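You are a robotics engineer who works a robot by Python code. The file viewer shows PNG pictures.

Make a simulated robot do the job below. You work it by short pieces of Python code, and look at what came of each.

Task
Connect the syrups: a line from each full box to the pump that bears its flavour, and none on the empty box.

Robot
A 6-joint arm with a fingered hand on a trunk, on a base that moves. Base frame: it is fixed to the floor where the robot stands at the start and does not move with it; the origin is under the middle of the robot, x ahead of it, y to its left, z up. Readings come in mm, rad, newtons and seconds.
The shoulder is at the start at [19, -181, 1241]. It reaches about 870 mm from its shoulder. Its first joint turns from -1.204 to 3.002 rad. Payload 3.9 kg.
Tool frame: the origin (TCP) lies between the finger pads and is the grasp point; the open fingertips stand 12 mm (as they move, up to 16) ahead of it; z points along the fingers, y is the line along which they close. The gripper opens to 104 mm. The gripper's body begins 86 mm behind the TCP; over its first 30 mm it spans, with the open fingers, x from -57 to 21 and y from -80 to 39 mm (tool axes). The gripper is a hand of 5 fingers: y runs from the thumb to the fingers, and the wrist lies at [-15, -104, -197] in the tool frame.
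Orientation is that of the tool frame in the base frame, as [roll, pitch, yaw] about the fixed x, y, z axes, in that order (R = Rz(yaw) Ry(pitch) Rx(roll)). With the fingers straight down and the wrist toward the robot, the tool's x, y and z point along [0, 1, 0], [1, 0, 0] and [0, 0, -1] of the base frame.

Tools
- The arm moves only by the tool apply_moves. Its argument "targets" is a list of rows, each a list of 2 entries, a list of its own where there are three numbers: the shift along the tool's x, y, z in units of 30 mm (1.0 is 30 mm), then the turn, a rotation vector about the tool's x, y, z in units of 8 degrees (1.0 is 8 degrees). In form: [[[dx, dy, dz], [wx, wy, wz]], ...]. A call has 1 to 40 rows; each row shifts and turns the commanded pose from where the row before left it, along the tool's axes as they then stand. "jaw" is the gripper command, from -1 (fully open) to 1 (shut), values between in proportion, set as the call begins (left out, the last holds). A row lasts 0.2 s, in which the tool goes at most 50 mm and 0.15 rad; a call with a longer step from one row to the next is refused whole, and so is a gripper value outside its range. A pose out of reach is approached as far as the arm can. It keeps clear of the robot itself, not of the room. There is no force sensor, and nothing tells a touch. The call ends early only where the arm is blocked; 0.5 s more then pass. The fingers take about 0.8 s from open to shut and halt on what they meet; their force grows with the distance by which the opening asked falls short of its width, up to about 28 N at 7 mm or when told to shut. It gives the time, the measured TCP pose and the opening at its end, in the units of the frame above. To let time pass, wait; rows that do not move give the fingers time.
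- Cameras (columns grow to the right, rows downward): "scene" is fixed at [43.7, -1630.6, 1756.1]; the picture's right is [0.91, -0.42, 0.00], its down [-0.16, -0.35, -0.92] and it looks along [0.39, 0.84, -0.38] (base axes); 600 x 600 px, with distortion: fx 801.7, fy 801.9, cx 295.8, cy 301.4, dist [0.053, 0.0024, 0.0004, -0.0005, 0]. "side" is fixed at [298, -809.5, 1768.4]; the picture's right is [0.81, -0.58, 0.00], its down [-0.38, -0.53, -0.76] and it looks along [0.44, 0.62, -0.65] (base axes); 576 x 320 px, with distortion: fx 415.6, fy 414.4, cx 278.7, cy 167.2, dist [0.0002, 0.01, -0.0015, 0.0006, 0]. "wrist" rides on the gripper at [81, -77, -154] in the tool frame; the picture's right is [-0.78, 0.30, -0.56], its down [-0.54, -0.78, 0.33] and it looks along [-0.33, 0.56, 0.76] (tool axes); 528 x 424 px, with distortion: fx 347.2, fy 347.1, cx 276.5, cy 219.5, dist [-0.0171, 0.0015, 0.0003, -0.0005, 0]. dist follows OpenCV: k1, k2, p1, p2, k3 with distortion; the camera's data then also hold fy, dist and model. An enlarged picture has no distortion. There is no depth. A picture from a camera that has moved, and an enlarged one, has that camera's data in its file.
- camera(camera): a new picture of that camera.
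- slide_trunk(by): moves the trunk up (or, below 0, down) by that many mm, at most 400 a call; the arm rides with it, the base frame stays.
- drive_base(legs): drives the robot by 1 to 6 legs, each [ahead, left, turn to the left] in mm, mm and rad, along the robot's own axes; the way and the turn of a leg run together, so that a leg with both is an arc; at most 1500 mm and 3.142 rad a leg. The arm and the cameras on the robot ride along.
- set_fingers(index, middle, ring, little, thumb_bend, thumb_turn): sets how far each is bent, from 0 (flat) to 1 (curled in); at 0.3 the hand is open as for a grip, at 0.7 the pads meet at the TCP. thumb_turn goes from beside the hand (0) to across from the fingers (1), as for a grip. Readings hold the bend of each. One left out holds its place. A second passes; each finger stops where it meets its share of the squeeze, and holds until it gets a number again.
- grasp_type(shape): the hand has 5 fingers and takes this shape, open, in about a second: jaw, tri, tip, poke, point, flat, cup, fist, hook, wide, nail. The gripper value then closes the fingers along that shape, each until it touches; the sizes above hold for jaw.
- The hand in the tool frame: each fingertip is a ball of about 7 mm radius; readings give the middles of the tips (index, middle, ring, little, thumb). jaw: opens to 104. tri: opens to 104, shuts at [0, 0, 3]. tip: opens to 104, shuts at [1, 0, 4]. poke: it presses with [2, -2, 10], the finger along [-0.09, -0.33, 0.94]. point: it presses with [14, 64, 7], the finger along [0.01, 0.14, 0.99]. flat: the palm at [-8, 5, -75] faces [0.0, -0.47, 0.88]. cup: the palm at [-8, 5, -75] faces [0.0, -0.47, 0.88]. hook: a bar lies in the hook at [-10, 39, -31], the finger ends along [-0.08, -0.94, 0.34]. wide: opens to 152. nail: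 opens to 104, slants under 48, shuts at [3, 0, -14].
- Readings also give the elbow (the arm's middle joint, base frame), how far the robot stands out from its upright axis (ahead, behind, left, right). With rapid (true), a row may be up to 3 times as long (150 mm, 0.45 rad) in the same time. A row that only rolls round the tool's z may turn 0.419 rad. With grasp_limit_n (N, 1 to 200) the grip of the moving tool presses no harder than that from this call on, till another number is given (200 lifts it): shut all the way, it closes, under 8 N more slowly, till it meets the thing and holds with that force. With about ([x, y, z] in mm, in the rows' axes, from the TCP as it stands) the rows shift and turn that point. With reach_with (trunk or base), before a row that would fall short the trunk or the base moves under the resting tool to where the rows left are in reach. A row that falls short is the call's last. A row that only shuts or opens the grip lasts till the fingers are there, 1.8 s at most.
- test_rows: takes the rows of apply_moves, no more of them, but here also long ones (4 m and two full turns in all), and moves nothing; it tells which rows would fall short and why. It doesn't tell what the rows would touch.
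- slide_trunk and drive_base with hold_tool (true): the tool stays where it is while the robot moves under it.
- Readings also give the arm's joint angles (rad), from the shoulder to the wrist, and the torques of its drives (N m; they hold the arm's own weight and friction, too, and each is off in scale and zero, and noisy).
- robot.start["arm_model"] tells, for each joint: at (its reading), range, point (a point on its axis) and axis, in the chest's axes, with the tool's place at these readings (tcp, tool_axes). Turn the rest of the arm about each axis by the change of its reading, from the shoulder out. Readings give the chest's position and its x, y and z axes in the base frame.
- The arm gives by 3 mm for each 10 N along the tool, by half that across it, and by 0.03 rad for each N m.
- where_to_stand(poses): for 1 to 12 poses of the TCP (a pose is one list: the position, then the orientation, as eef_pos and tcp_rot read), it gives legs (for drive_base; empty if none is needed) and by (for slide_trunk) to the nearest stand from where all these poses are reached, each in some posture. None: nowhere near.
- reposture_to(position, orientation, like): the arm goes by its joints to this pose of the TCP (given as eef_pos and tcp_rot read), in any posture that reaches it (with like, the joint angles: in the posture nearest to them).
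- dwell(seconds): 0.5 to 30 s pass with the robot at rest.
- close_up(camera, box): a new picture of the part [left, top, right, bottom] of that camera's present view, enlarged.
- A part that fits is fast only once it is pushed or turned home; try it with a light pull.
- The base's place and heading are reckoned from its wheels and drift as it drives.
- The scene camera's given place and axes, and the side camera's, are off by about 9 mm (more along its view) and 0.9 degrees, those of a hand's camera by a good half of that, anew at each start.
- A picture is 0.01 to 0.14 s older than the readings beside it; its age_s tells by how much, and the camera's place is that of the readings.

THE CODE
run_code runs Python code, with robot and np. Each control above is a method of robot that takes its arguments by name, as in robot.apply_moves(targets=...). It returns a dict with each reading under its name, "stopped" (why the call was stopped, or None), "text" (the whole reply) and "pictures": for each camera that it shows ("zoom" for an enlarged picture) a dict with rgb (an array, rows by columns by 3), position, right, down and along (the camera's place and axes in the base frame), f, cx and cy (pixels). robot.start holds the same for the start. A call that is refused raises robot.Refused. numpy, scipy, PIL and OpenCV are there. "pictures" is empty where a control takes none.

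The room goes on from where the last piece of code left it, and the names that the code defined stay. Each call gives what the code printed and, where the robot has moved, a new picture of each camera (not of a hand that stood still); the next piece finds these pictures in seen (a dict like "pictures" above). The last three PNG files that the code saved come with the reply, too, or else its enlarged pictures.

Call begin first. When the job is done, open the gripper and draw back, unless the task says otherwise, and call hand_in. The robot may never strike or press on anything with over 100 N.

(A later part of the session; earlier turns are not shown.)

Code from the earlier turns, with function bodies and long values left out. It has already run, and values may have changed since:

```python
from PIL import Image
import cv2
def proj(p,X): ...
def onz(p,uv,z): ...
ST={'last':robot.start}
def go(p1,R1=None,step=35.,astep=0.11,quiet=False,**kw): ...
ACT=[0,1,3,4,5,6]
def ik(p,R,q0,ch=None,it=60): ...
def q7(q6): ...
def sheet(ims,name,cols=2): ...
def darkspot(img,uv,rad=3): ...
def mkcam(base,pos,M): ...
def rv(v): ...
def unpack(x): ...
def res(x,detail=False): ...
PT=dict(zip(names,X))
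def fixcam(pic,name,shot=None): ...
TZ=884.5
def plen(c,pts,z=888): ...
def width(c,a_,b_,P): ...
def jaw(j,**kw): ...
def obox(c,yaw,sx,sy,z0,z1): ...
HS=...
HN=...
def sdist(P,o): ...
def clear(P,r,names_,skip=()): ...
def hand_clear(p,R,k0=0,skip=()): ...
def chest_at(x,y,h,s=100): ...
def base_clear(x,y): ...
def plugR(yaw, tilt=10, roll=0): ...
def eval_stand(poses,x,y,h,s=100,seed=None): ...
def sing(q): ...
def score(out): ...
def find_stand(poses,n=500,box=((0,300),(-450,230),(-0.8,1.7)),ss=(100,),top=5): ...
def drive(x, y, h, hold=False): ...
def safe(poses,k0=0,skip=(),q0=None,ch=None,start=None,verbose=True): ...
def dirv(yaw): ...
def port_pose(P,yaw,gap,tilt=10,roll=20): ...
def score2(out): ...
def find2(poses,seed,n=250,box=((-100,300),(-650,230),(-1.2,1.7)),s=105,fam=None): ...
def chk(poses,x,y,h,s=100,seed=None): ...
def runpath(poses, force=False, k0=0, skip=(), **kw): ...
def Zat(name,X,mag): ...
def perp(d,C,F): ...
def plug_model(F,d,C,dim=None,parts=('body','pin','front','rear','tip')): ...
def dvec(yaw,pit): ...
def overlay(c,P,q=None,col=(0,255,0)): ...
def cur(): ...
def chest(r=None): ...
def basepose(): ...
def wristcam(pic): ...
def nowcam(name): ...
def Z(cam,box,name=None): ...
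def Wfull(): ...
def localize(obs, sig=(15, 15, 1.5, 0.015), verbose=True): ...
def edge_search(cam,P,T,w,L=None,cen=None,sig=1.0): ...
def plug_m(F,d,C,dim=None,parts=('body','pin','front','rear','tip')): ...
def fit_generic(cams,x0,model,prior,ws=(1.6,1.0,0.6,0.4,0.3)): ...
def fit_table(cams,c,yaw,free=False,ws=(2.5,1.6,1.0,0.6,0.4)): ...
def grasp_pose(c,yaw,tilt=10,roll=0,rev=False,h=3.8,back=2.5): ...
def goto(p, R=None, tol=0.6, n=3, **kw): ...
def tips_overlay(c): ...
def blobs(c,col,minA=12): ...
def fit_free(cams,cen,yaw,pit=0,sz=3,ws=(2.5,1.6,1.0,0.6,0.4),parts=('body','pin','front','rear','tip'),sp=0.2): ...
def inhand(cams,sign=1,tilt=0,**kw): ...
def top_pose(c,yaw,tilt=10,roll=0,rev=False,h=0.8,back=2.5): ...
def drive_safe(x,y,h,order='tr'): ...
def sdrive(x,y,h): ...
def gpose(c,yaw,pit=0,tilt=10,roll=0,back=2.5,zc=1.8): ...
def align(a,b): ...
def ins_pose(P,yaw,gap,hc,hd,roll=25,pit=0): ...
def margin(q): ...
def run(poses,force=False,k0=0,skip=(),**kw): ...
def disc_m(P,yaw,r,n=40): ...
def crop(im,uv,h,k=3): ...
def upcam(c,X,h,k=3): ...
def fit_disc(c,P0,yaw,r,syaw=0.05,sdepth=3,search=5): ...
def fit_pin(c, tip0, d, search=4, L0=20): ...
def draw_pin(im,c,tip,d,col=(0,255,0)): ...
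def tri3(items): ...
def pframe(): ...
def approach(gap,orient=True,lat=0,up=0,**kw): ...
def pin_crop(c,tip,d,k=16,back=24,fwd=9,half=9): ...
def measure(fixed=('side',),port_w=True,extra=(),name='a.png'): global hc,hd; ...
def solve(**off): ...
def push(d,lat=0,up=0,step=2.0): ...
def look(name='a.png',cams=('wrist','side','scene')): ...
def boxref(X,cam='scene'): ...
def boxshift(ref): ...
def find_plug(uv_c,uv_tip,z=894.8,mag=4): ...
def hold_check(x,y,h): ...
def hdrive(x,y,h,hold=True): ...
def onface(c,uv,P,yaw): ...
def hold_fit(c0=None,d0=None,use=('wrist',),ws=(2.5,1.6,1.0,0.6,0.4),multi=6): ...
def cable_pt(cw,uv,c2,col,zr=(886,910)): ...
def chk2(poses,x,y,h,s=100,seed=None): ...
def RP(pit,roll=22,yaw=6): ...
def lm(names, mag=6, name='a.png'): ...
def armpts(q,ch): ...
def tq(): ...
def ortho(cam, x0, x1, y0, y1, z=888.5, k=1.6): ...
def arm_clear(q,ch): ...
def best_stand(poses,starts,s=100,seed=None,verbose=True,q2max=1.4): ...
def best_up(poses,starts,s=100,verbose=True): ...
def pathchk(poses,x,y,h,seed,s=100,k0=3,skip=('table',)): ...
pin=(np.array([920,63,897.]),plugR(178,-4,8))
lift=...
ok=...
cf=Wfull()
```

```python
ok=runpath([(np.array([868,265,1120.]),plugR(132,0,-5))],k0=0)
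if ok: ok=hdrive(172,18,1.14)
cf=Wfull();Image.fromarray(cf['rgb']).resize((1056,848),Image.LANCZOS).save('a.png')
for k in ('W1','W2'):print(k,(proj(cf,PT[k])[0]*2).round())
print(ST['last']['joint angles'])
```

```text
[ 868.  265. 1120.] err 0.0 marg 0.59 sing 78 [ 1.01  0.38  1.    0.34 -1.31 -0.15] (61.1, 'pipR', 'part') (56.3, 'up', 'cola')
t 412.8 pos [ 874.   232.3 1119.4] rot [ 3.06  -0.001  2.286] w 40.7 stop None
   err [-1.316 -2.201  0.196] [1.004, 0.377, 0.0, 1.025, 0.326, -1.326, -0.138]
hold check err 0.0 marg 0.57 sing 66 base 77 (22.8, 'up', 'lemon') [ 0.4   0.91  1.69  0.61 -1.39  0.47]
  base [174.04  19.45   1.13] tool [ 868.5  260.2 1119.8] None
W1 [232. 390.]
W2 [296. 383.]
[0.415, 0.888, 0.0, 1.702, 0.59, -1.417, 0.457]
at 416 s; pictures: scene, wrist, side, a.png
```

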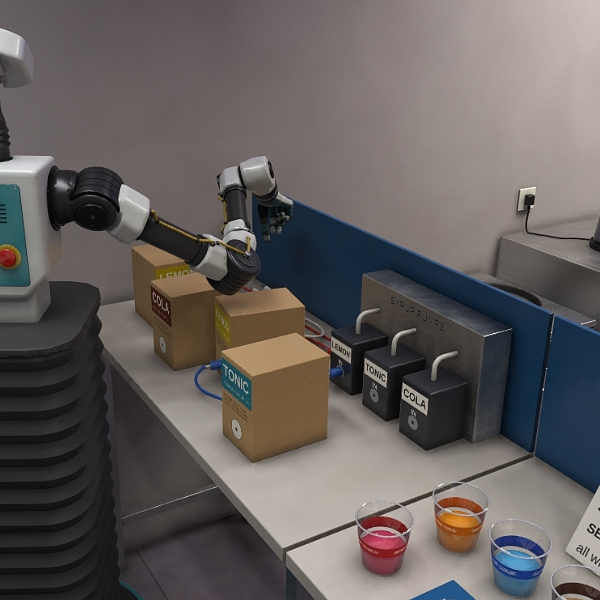

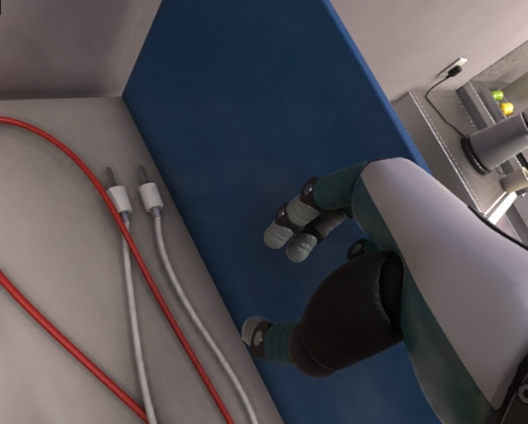

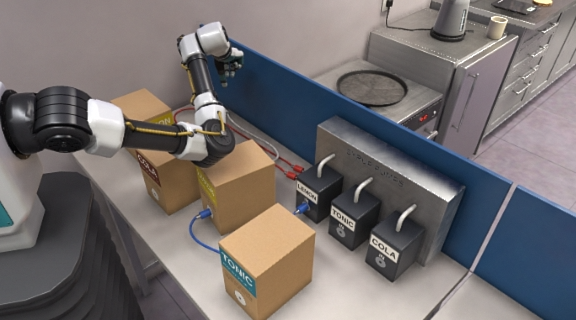

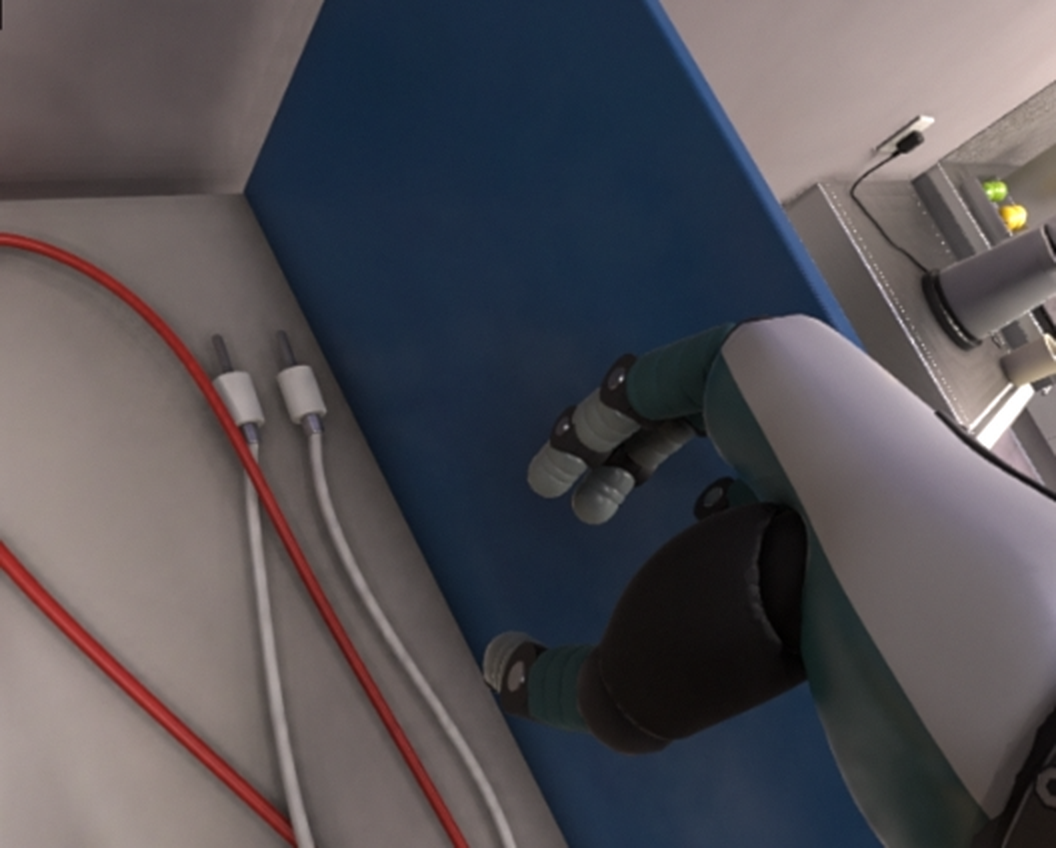

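```python
cf=Wfull()
localize([(cf,np.array([238,399])/2-0.25,PT['W1']),(cf,np.array([301,393])/2-0.25,PT['W2'])],sig=(30,30,1.0,0.01))
ok=runpath([(np.array([890,165,1020.]),plugR(158,0,3)),(np.array([905,90,965.]),plugR(168,-2,6))],k0=0)
cf=Wfull();Image.fromarray(cf['rgb']).resize((1056,848),Image.LANCZOS).save('a.png')
Image.fromarray(ortho(cf,820,1010,-20,260,z=895,k=3.5)).save('b.png')
```

```text
loc shift [-0.9  6.1  0. ] yaw 0.06 res mm [-0.2  0.3  0.2 -0.4]
[905.  90. 965.] err 0.0 marg 1.02 sing 33 [-0.13  1.31  1.31  1.63 -0.89 -0.62] (33.0, 'mcpL', 'part') (96.2, 'fore', 'lemon')
t 418.4 pos [911.4  51.6 964.9] rot [-3.039  0.037  2.921] w 40.7 stop None
   err [ 1.087 -1.14   0.728] [-0.157, 1.332, 0.0, 1.325, 1.646, -0.873, -0.607]
at 418 s; pictures: scene, wrist, side, a.png, b.png
```

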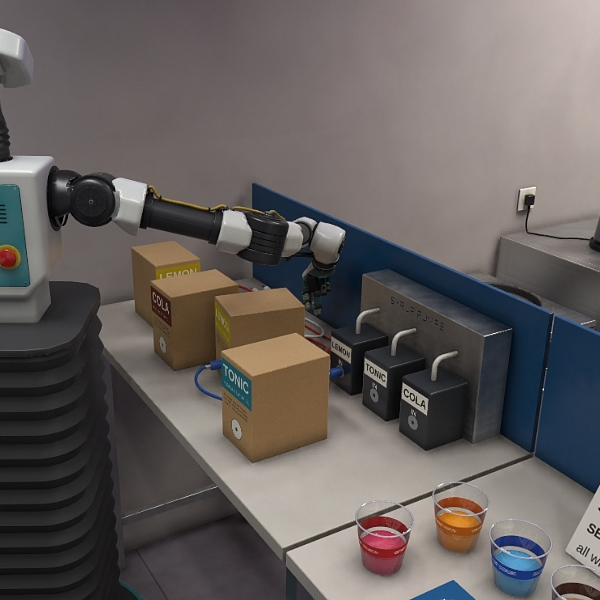

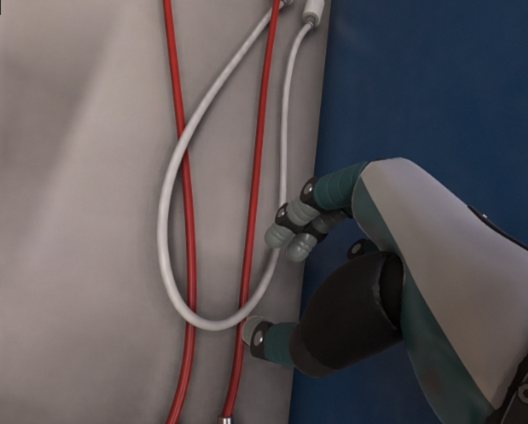

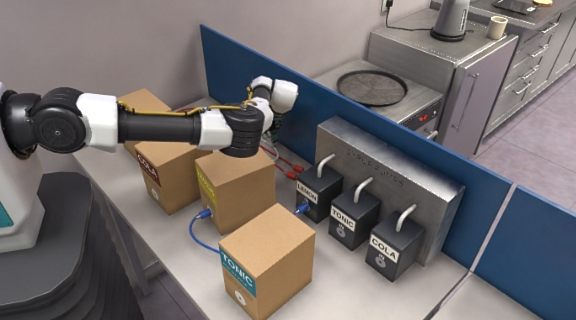

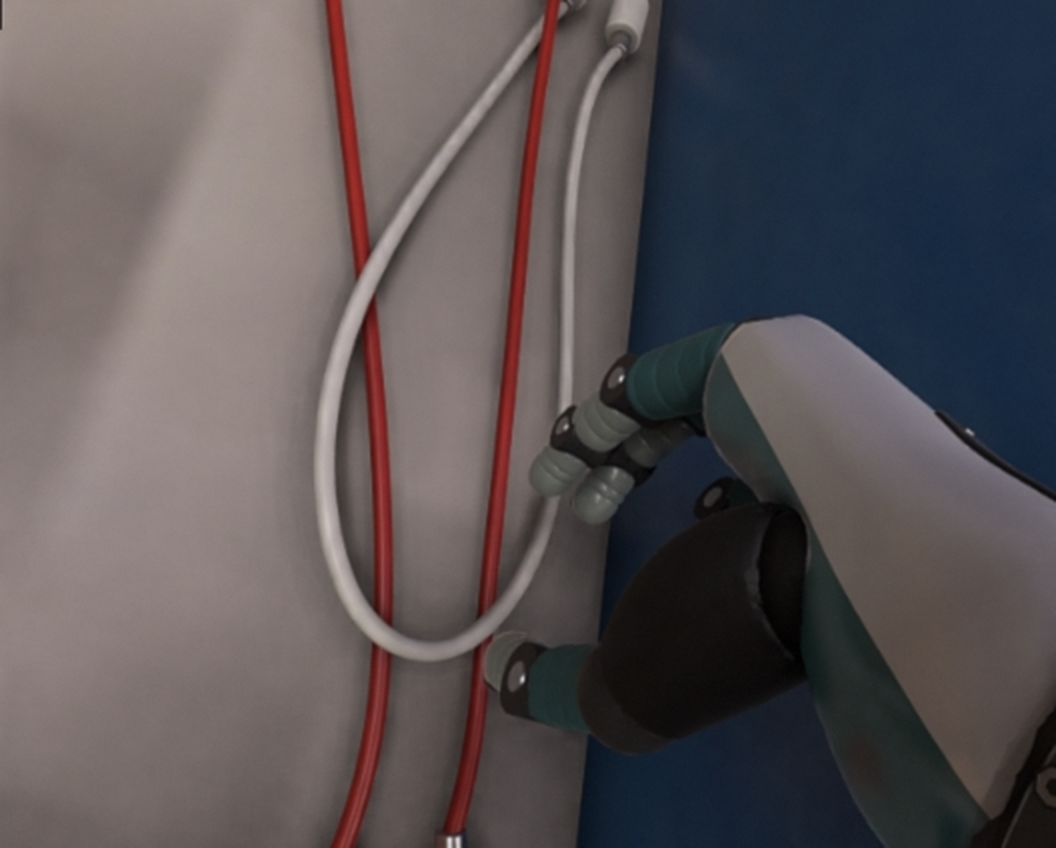

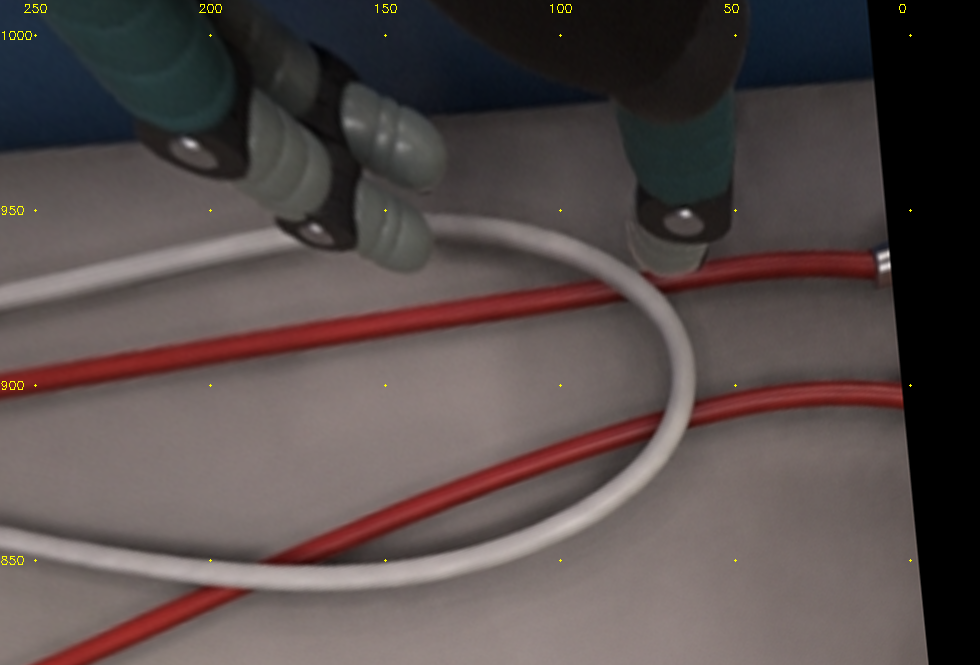

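```python
cf=Wfull()
for uv in [(577,847),(610,520),(634,290),(660,2)]:
    X=onz(cf,np.array(uv)/2-0.25,TZ);print(X.round(1),round(1008-0.105*X[1]-X[0],1))
localize([(cf,np.array([453,834])/2-0.25,PT['R2']-27*dirv(-72)),(cf,np.array([621,46])/2-0.25,PT['W2']-27*dirv(100))],sig=(30,30,1.0,0.04))
for uv in [(577,847),(610,520),(634,290),(660,2)]:
    X=onz(cf,np.array(uv)/2-0.25,TZ);print(X.round(1),round(1008-0.105*X[1]-X[0],1))
print(cur()[0],basepose())
cw=Zat('wrist',np.array([912,63,896.]),4);cs=Zat('scene',np.array([912,63,896.]),6)
sheet([cw['rgb'],cs['rgb']],'a.png',2)
```

```text
[996.2   9.  884.5] 10.8
[984.6 141.7 884.5] 8.5
[974.6 265.  884.5] 5.6
[954.6 476.2 884.5] 3.4
loc shift [ 6.5 -6.1  0.2] yaw 0.20 res mm [ 0.   0.1  0.1 -0.1]
[1003.1    3.2  884.5] 4.5
[991.  135.9 884.5] 2.7
[980.6 259.4 884.5] 0.2
[959.8 470.6 884.5] -1.2
[912.552  82.772 965.923] [180.01   16.182   1.134]
at 418 s; pictures: a.png
```

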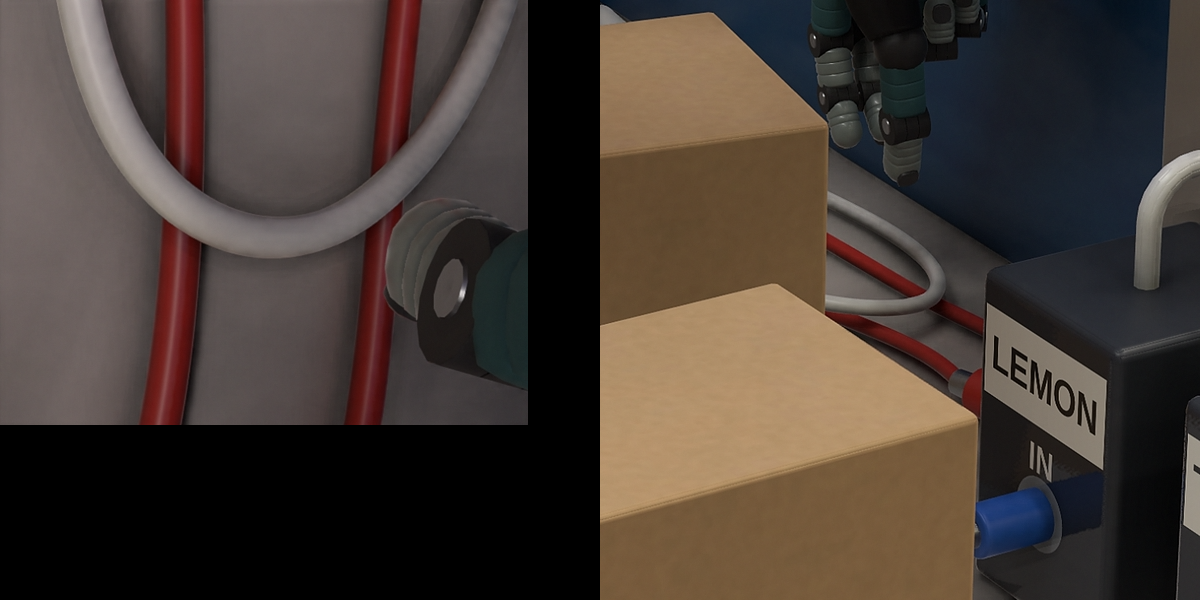

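```python
a=onz(cw,(250,234),896.);m=onz(cw,(283,237),896.);b=onz(cw,(320,230),896.)
print('white',a,m,b,'dir',np.degrees(np.arctan2(*(b-a)[[1,0]])), 'dia',np.linalg.norm(onz(cw,(280,216),896.)-onz(cw,(280,258),896.)))
for uv in [(184,60),(183,150),(180,280),(170,360),(402,60),(394,150),(378,280),(369,360)]:print('red',onz(cw,uv,888.3).round(1))
im=cs['rgb'].copy()
for z in (892,896,900):
    for uv in [(250,234),(283,237),(320,230)]:
        u=proj(cs,onz(cw,uv,z))[0];cv2.circle(im,(int(u[0]),int(u[1])),1,{892:(0,255,0),896:(255,255,0),900:(0,255,255)}[z],-1)
Image.fromarray(im[220:380,220:400]).resize((900,800),Image.LANCZOS).save('a.png')
```

```text
white [910.392  58.733 896.   ] [916.653  59.666 896.   ] [923.369  62.463 896.   ] dir 16.037789904822137 dia 7.147715954408381
red [892.3  85.4 888.3]
red [897.   70.2 888.3]
red [903.2  49.  888.3]
red [905.4  36.1 888.3]
red [935.4  98.5 888.3]
red [938.3  81.2 888.3]
red [941.4  57.2 888.3]
red [943.4  43.2 888.3]
at 418 s; pictures: a.png
```

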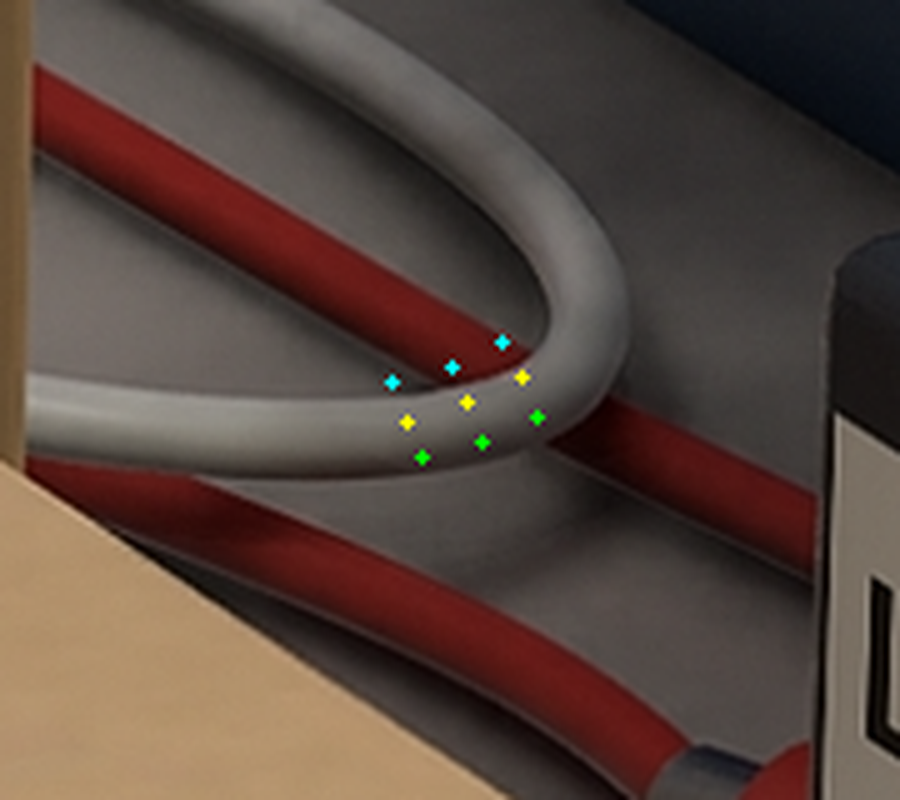

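```python
q=np.array(ST['last']['joint angles']);ch=chest()
for yaw in (180,186,192):
  for tilt in (-4,0,4):
    for roll in (4,10):
        R=plugR(yaw,tilt,roll);p=np.array([919.5,60.5,895.5]);q2,e=ik(p,R,q,ch)
        print(yaw,tilt,roll,hand_clear(p,R,3,('table',)),hand_clear(p,R,3,('table','part')),arm_clear(q2,ch),round(e,1),round(sing(q2)),q2[ACT].round(2))
print([(n,h.round().tolist()) for n,h in zip(HN,HS)])
```

```text
180 -4 4 (9.9, 'cam', 'lemon') (9.9, 'cam', 'lemon') (37.8, 'el', 'lemon') 0.0 41 [ 0.14  1.07  0.95  1.58 -1.07 -1.17]
180 -4 10 (13.2, 'cam', 'lemon') (13.2, 'cam', 'lemon') (31.7, 'el', 'lemon') 0.0 43 [ 0.2   1.04  0.97  1.39 -1.14 -1.08]
180 0 4 (18.5, 'wrist', 'part') (21.0, 'cam', 'lemon') (34.6, 'el', 'lemon') 0.0 31 [ 0.31  1.03  0.78  1.51 -1.2  -1.23]
180 0 10 (16.2, 'wrist', 'part') (23.9, 'cam', 'lemon') (30.7, 'el', 'lemon') 0.0 33 [ 0.35  0.99  0.81  1.34 -1.25 -1.15]
180 4 4 (4.9, 'wrist', 'part') (21.7, 'wrist', 'panel') (23.2, 'fore', 'part') 0.6 0 [ 0.66  0.95  0.39  1.3  -1.32 -1.42]
180 4 10 (2.6, 'wrist', 'part') (35.4, 'cam', 'lemon') (27.1, 'fore', 'part') 0.0 8 [ 0.64  0.93  0.48  1.19 -1.34 -1.3 ]
186 -4 4 (18.1, 'cam', 'lemon') (18.1, 'cam', 'lemon') (35.6, 'el', 'lemon') 0.0 35 [ 0.25  1.04  0.85  1.55 -1.17 -1.33]
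186 -4 10 (16.0, 'cam', 'lemon') (16.0, 'cam', 'lemon') (31.2, 'el', 'lemon') 0.0 39 [ 0.27  1.01  0.89  1.38 -1.21 -1.23]
186 0 4 (9.0, 'wrist', 'part') (24.3, 'wrist', 'panel') (34.4, 'fore', 'part') 0.0 18 [ 0.48  0.98  0.61  1.42 -1.3  -1.42]
186 0 10 (9.0, 'wrist', 'part') (27.2, 'cam', 'lemon') (32.9, 'el', 'lemon') 0.0 24 [ 0.46  0.96  0.69  1.29 -1.32 -1.31]
186 4 4 (-4.7, 'wrist', 'part') (24.2, 'wrist', 'panel') (20.1, 'fore', 'part') 28.5 8 [ 0.76  0.94  0.29  1.23 -1.37 -1.55]
186 4 10 (-4.7, 'wrist', 'part') (39.0, 'cam', 'lemon') (24.7, 'fore', 'part') 26.7 1 [ 0.72  0.91  0.4   1.13 -1.41 -1.44]
192 -4 4 (13.4, 'wrist', 'part') (24.9, 'wrist', 'panel') (35.5, 'el', 'lemon') 0.0 26 [ 0.39  1.01  0.71  1.48 -1.28 -1.49]
192 -4 10 (15.7, 'wrist', 'part') (22.6, 'cam', 'lemon') (31.4, 'el', 'lemon') 0.0 33 [ 0.36  0.99  0.8   1.35 -1.29 -1.38]
192 0 4 (-0.3, 'wrist', 'part') (26.3, 'wrist', 'panel') (21.0, 'fore', 'part') 8.8 8 [ 0.76  0.93  0.29  1.23 -1.4  -1.68]
192 0 10 (2.0, 'wrist', 'part') (33.1, 'cam', 'lemon') (26.7, 'fore', 'part') 0.0 8 [ 0.65  0.92  0.48  1.17 -1.38 -1.52]
192 4 4 (-14.0, 'wrist', 'part') (27.7, 'wrist', 'panel') (29.0, 'el', 'lemon') 54.0 24 [ 0.46  0.95  0.69  1.44 -1.51 -1.43]
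192 4 10 (-11.7, 'wrist', 'part') (44.5, 'cam', 'lemon') (29.3, 'el', 'lemon') 38.1 23 [ 0.52  0.92  0.67  1.27 -1.51 -1.39]
[('ti', [9.0, 17.0, 3.0, 7.0]), ('tm', [-9.0, 17.0, 3.0, 7.0]), ('tt', [0.0, -17.0, 3.0, 7.0]), ('pipI', [14.0, 45.0, -22.0, 9.0]), ('pipM', [-8.0, 47.0, -22.0, 9.0]), ('mcpI', [13.0, 32.0, -62.0, 12.0]), ('pipR', [-26.0, 35.0, -25.0, 9.0]), ('pipL', [-42.0, 25.0, -35.0, 8.0]), ('mcpL', [-46.0, 15.0, -70.0, 12.0]), ('palm1', [2.0, 5.0, -85.0, 22.0]), ('palm2', [-36.0, 5.0, -85.0, 22.0]), ('palm3', [0.0, -20.0, -110.0, 22.0]), ('palm4', [-35.0, -20.0, -110.0, 22.0]), ('thumb', [3.0, -38.0, -20.0, 10.0]), ('thbase', [7.0, -35.0, -60.0, 16.0]), ('neck', [-15.0, -50.0, -125.0, 35.0]), ('neck2', [-15.0, -71.0, -153.0, 42.0]), ('wrist', [-15.0, -104.0, -197.0, 58.0]), ('cam', [85.0, -79.0, -163.0, 22.0]), ('brk', [45.0, -75.0, -160.0, 14.0])]
at 418 s; pictures: none, as the robot has not moved
```

```python
jaw(0.52)
Rw=plugR(187,-3,6);pw=np.array([919.3,60.3,897.])
ok=runpath([(pw+[-3,8,45],plugR(182,-3,6)),(pw+[0,0,16],Rw)],k0=3,skip=('table',))
cw=Zat('wrist',pw,4);cs=Zat('scene',pw,6)
sheet([tips_overlay(cw),tips_overlay(cs)],'a.png',2)
```

```text
jaw 0.52 w 25.7 [0.6, 0.6, 0.95, 0.96, 0.6, 1.0] [[8.2, 19.9, 4.2], [-8.5, 20.1, 3.9], [-24.2, -6.8, -55.2], [-37.1, -7.9, -60.8], [-0.2, -20.6, 3.0]]
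[919.  60. 913.] err 0.0 marg 0.78 sing 36 [ 0.25  1.07  0.89  1.52 -1.22 -1.27] (18.1, 'wrist', 'part') (45.9, 'el', 'lemon')
t 421.0 pos [917.1  28.7 910.9] rot [-3.033  0.054 -3.028] w 24.9 stop None
   err [-0.603 -0.313 -1.077] [0.19, 1.091, 0.0, 0.96, 1.552, -1.199, -1.234]
at 421 s; pictures: scene, wrist, side, a.png
```

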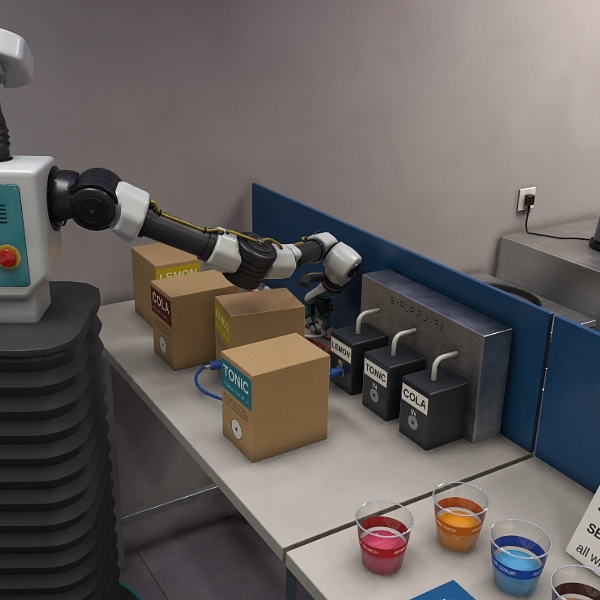

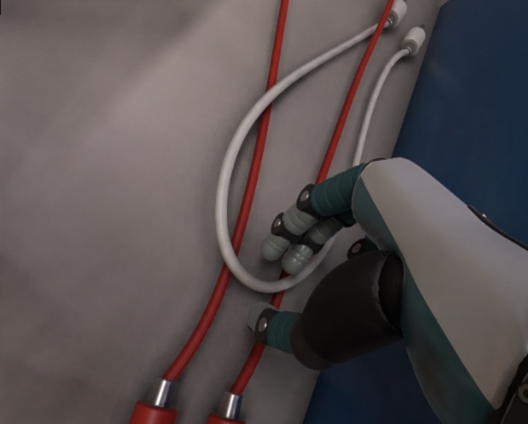

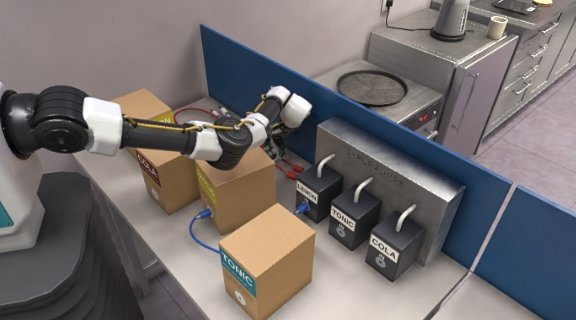

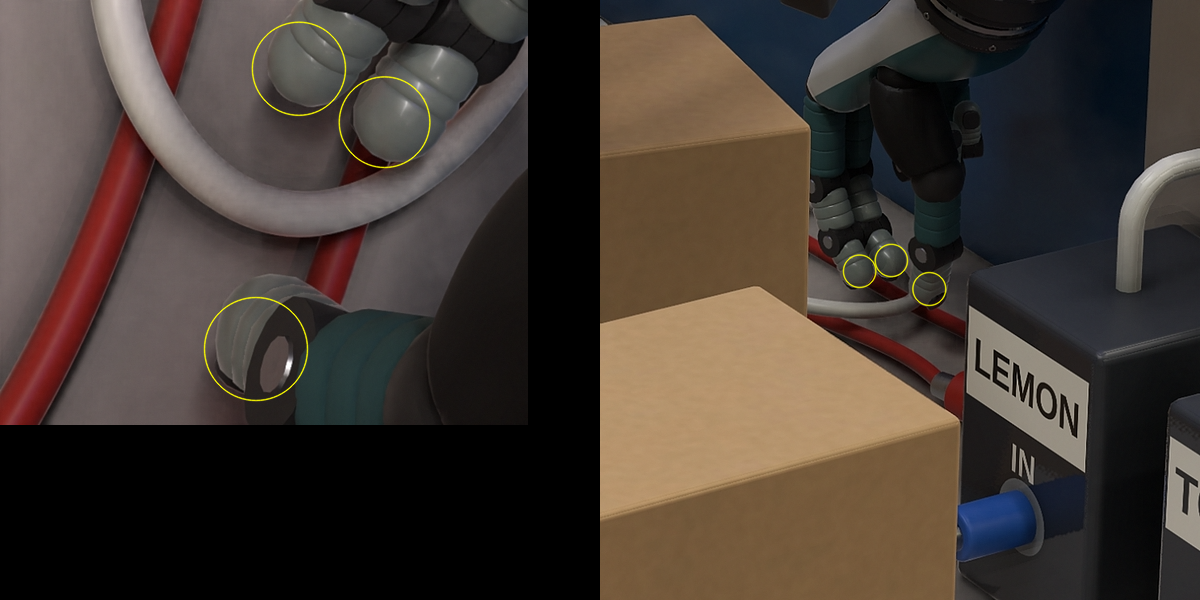

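```python
p,R=cur()
for uv in [(178,20),(145,125),(108,205),(62,310),(358,165),(335,250)]:print('red',(R.T@(onz(cw,uv,888.3)+[0,0,p[2]-897]-p)).round(1))
for uv in [(200,188),(264,211),(330,210),(400,180)]:print('white',(R.T@(onz(cw,uv,895)+[0,0,p[2]-897]-p)).round(1))
t0=np.array(ST['last']['joint torques'])
goto(pw+[-0.7,0,-0.5],Rw,step=5,n=2,tol=1.2);print(np.array(ST['last']['joint torques'])-t0,ST['last']['fingertips'])
cw=Zat('wrist',pw,4);cs=Zat('scene',pw,6)
sheet([cw['rgb'],cs['rgb']],'a.png',2)
```

```text
red [22.6 22.9  5. ]
red [19.9  5.6  7.1]
red [19.6 -7.7  8.5]
red [ 18.9 -23.9  10.3]
red [-17.6  19.7   7.6]
red [-19.4   5.2   9.3]
white [ 9.9 -1.   1.6]
white [-1.5  1.3  2. ]
white [-12.2   7.2   1.9]
white [-22.4  18.1   1.3]
goto 2 at [920.8  59.7 897.5] err [ 2.2 -0.6  1. ] [-0.1  0.2  0. ] w 24.9 None
[ 1.04 -1.38  0.   -0.05  0.02 -0.24 -0.07] [[8.2, 19.9, 4.2], [-8.5, 20.1, 3.9], [-24.2, -6.8, -55.2], [-37.1, -7.9, -60.8], [-0.4, -21.0, 3.7]]
at 424 s; pictures: scene, wrist, side, a.png
```

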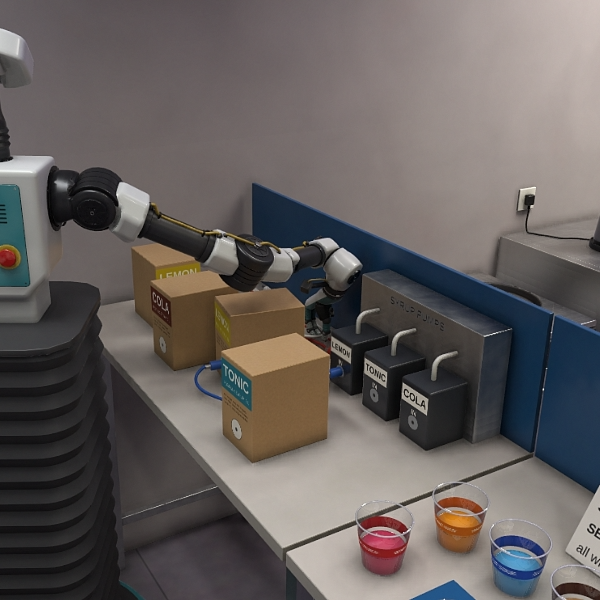

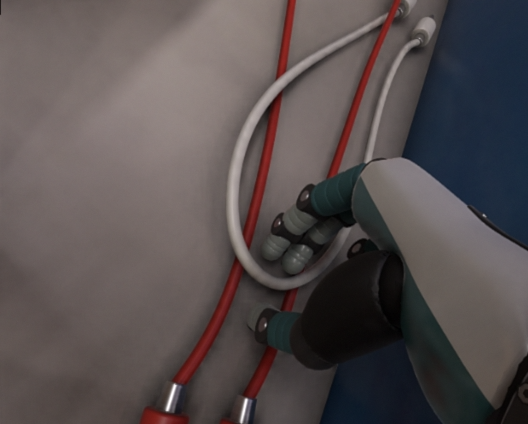

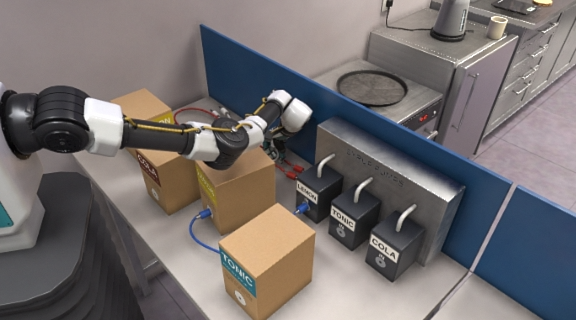

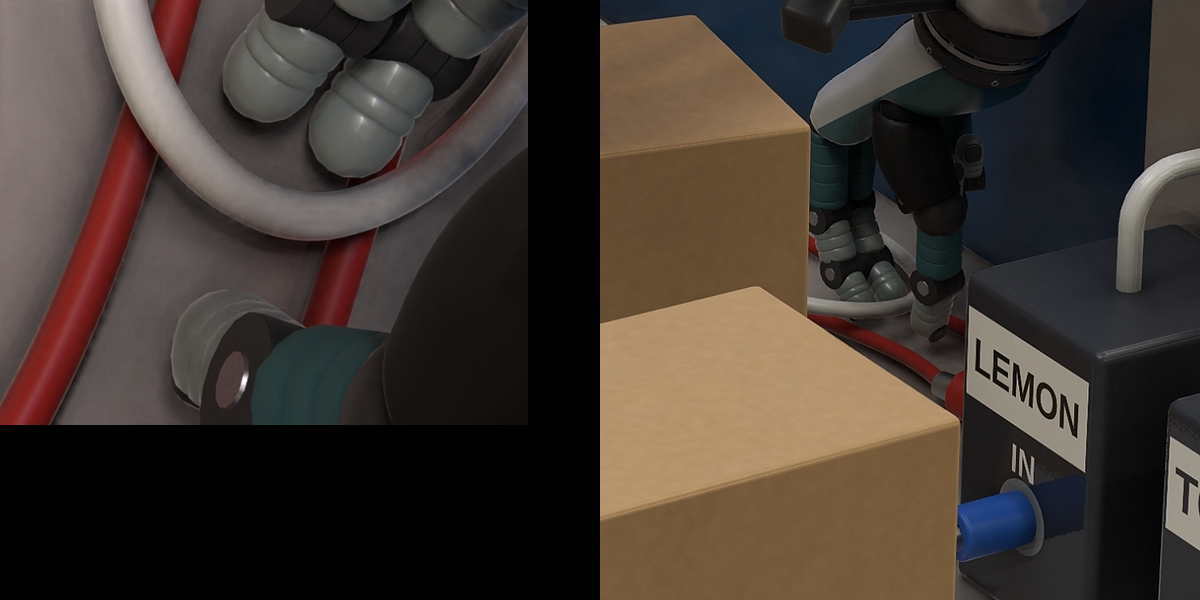

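```python
p,R=cur();go(p+[-1,0,-1],R,quiet=True)
jaw(1.0,grasp_limit_n=12)
c1=Zat('wrist',pw,4)
p,R=cur()
ok=runpath([(p+[-2,4,25],plugR(184,-3,6))],k0=3,skip=('table',))
p,R=cur()
sheet([c1['rgb'],Zat('wrist',p,4)['rgb'],Zat('scene',p,6)['rgb']],'a.png',3)
```

```text
jaw 1.0 w 0.2 [0.69, 0.68, 0.95, 0.96, 0.69, 1.0] [[9.9, 4.1, 5.2], [-8.1, 5.6, 6.1], [-24.2, -6.8, -55.2], [-37.1, -7.9, -60.8], [1.5, -15.0, 5.3]]
[917.  63. 922.] err 0.0 marg 0.81 sing 37 [ 0.16  1.11  0.99  1.56 -1.16 -1.16] (18.5, 'cam', 'lemon') (43.7, 'el', 'lemon')
t 426.2 pos [914.7  32.1 921.2] rot [-3.044  0.051 -3.089] w 0.2 stop None
   err [-0.981  0.143  0.5  ] [0.089, 1.143, 0.0, 1.061, 1.614, -1.119, -1.121]
at 426 s; pictures: scene, wrist, side, a.png
```

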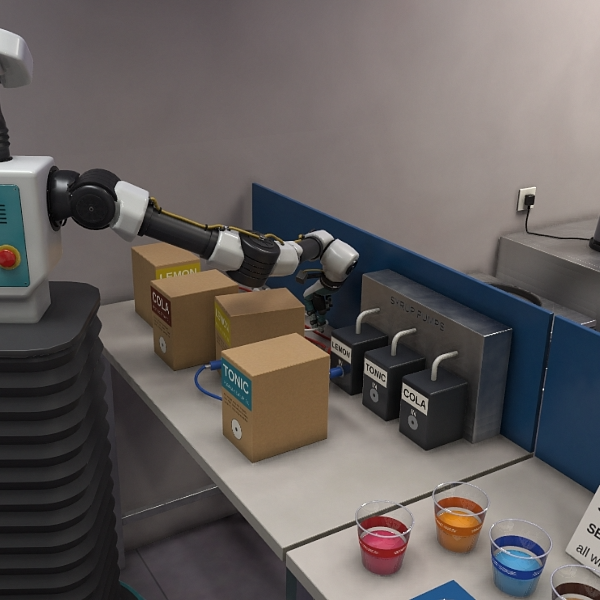

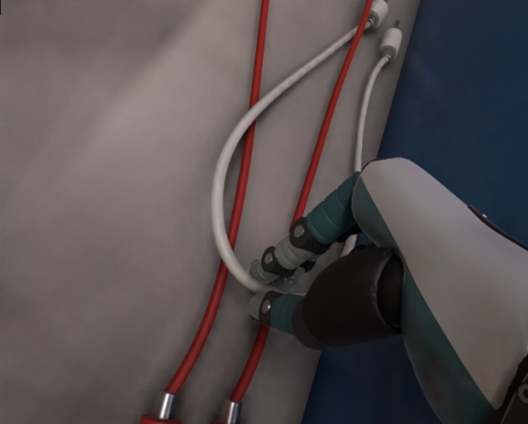

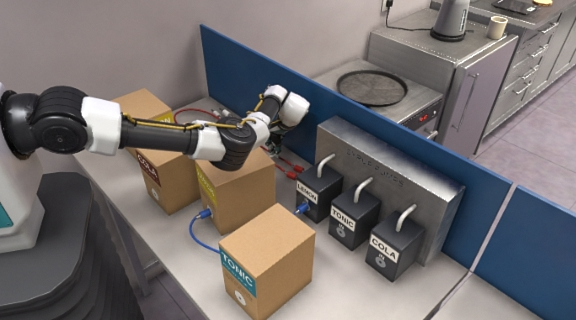

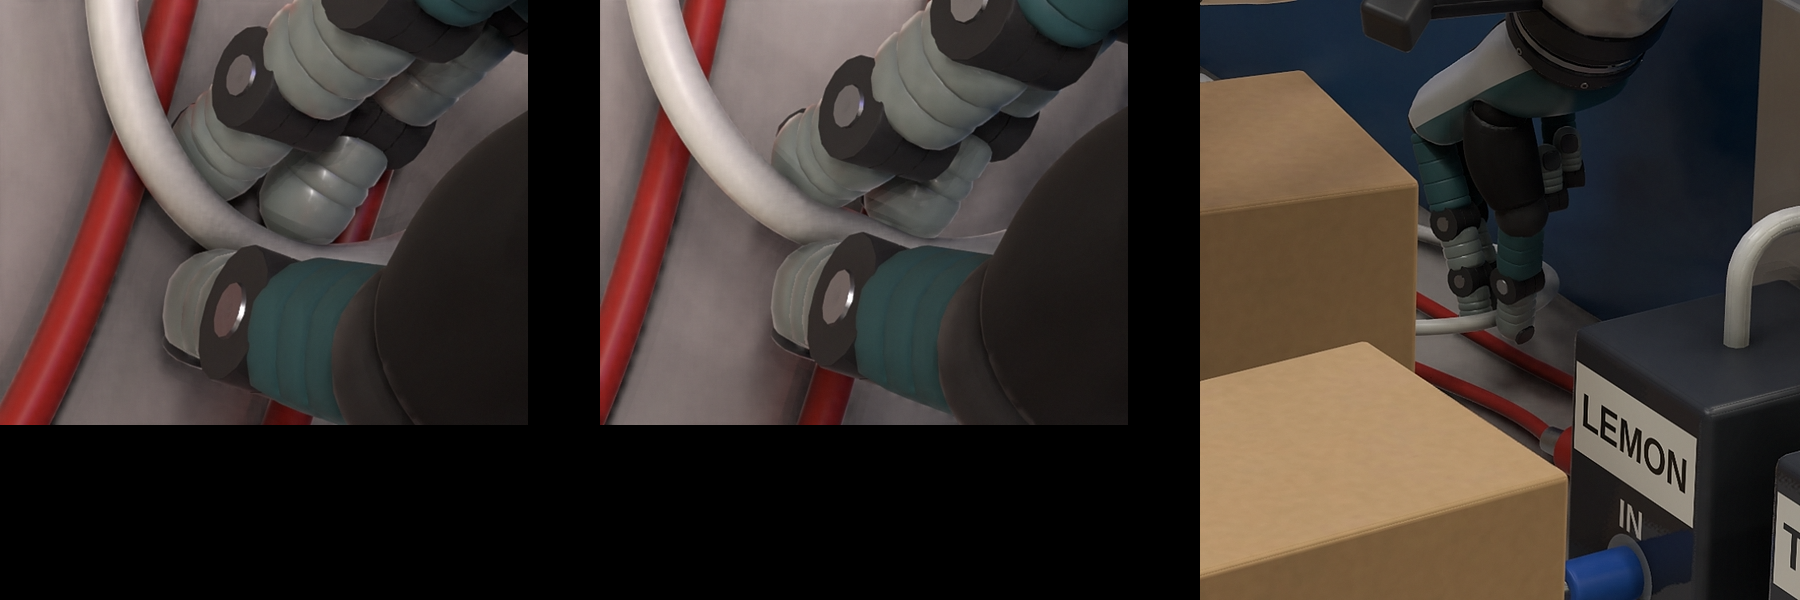

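```python
print(ST['last']['fingertips'],ST['last']['bend'])
ok=runpath([(np.array([910,90,950.]),plugR(175,-3,5)),(np.array([895,165,1015.]),plugR(160,0,3)),(np.array([878,235,1115.]),plugR(140,0,-5))],k0=3,skip=('table',))
print(ST['last']['fingertips'])
p,R=cur()
sheet([Zat('wrist',p,3)['rgb'],Zat('side',np.array([890,300,960.]),3)['rgb'],Zat('scene',np.array([890,300,1000.]),4)['rgb']],'a.png',3)
```

```text
[[9.0, 2.5, 4.4], [-7.7, 5.9, 4.6], [-24.6, -6.9, -61.2], [-35.9, -7.0, -67.5], [0.8, -13.8, 4.9]] [0.69, 0.69, 0.99, 1.0, 0.7, 1.0]
[ 878.  235. 1115.] err 0.0 marg 0.80 sing 39 [ 0.25  1.11  1.71  0.86 -1.2   0.41] (36.1, 'mcpL', 'part') (70.9, 'up', 'lemon')
t 428.7 pos [ 876.8  205.8 1113. ] rot [3.052 0.    2.429] w 0.2 stop None
   err [-3.047  1.268 -0.977] [0.227, 1.119, 0.0, 1.74, 0.857, -1.194, 0.433]
[[9.0, 2.5, 4.4], [-7.7, 5.9, 4.6], [-25.8, -4.2, -66.0], [-37.6, -5.7, -70.7], [-0.2, -14.1, 3.6]]
at 429 s; pictures: scene, wrist, side, a.png
```

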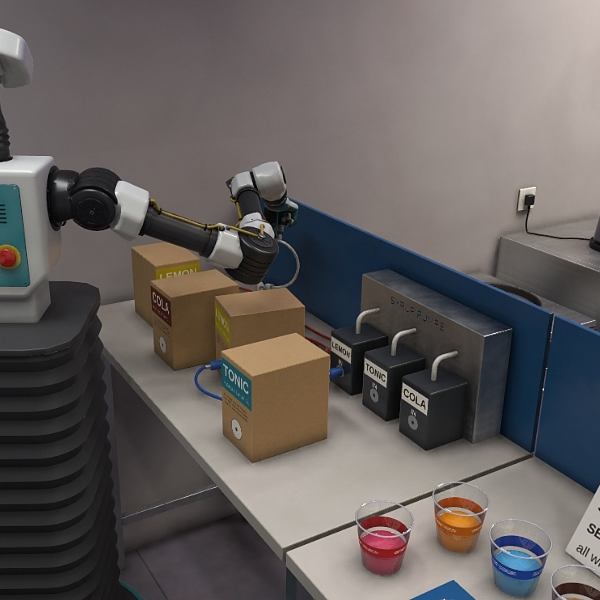

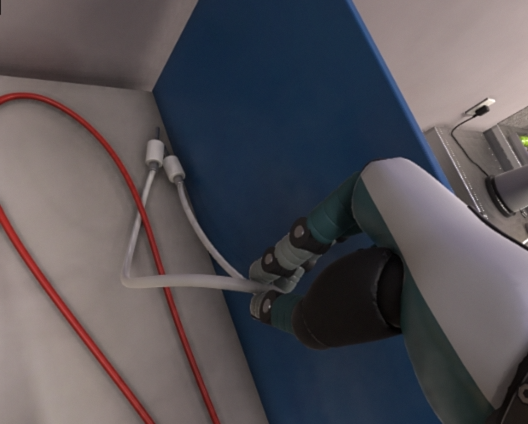

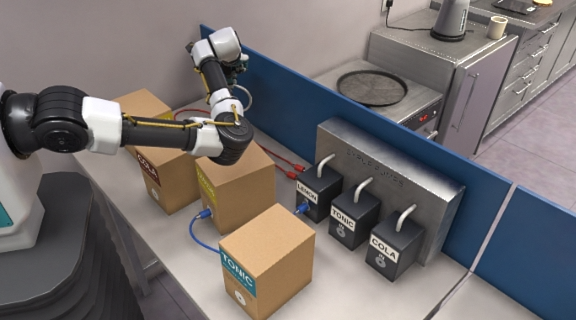

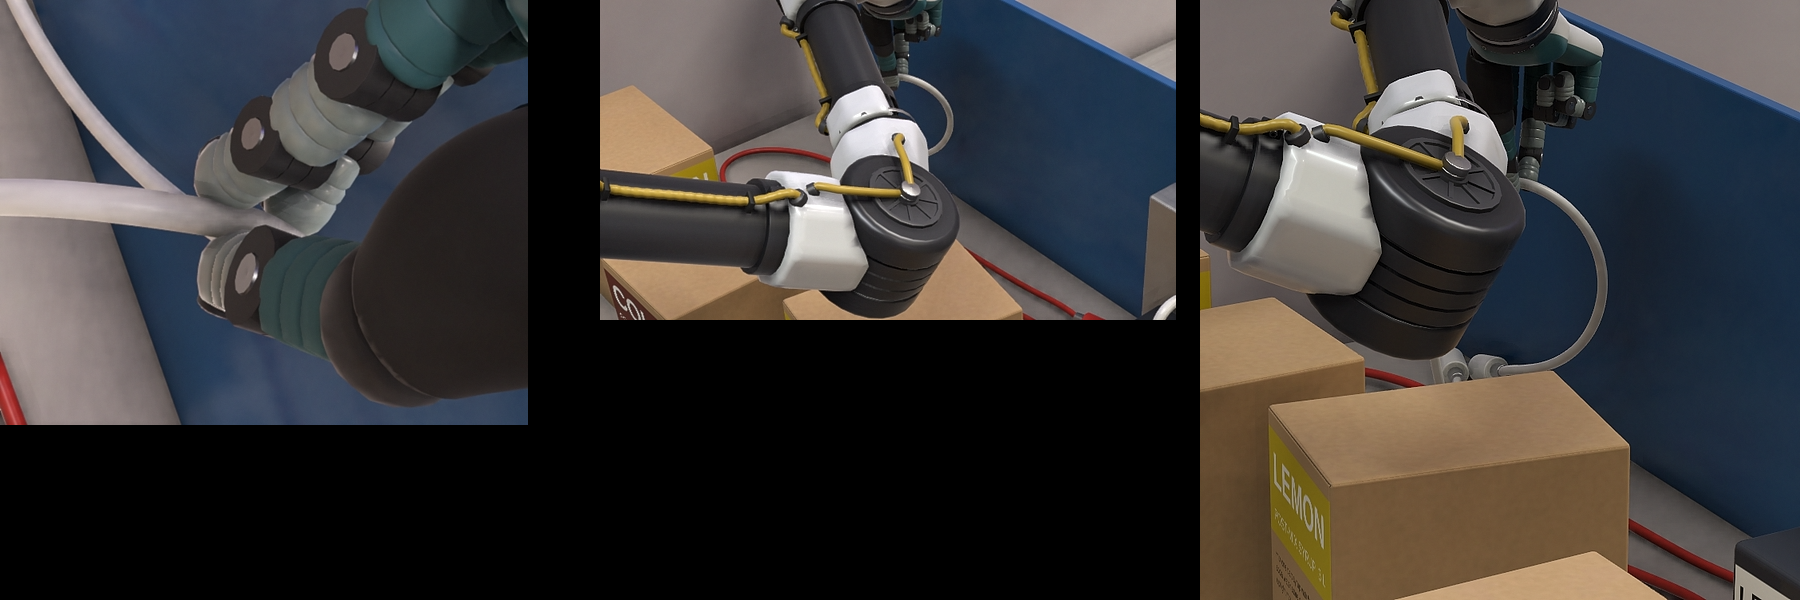

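```python
ok=runpath([(np.array([865,262,1200.]),plugR(128,0,-12)),(np.array([855,275,1270.]),plugR(120,0,-18))],k0=3,skip=('table',))
print(ST['last']['fingertips'])
p,R=cur()
sheet([Zat('wrist',np.array([890,340,900.]),2.5)['rgb'],Zat('side',np.array([890,300,1050.]),2.5)['rgb'],Zat('scene',np.array([890,300,1080.]),3)['rgb']],'a.png',3)
```

```text
[ 855.  275. 1270.] err 0.0 marg 0.31 sing 57 [ 0.7   0.74  1.84  0.24 -1.69  0.53] (95.9, 'pipM', 'part') (41.7, 'up', 'lemon')
t 430.5 pos [ 857.4  244.6 1269.9] rot [2.83  0.004 2.071] w 0.2 stop None
   err [-0.2   -0.317  0.923] [0.71, 0.731, 0.0, 1.847, 0.229, -1.707, 0.517]
[[9.0, 2.5, 4.4], [-7.7, 5.9, 4.6], [-25.8, -4.2, -66.0], [-37.6, -5.7, -70.7], [-0.2, -14.1, 3.6]]
at 431 s; pictures: scene, wrist, side, a.png
```

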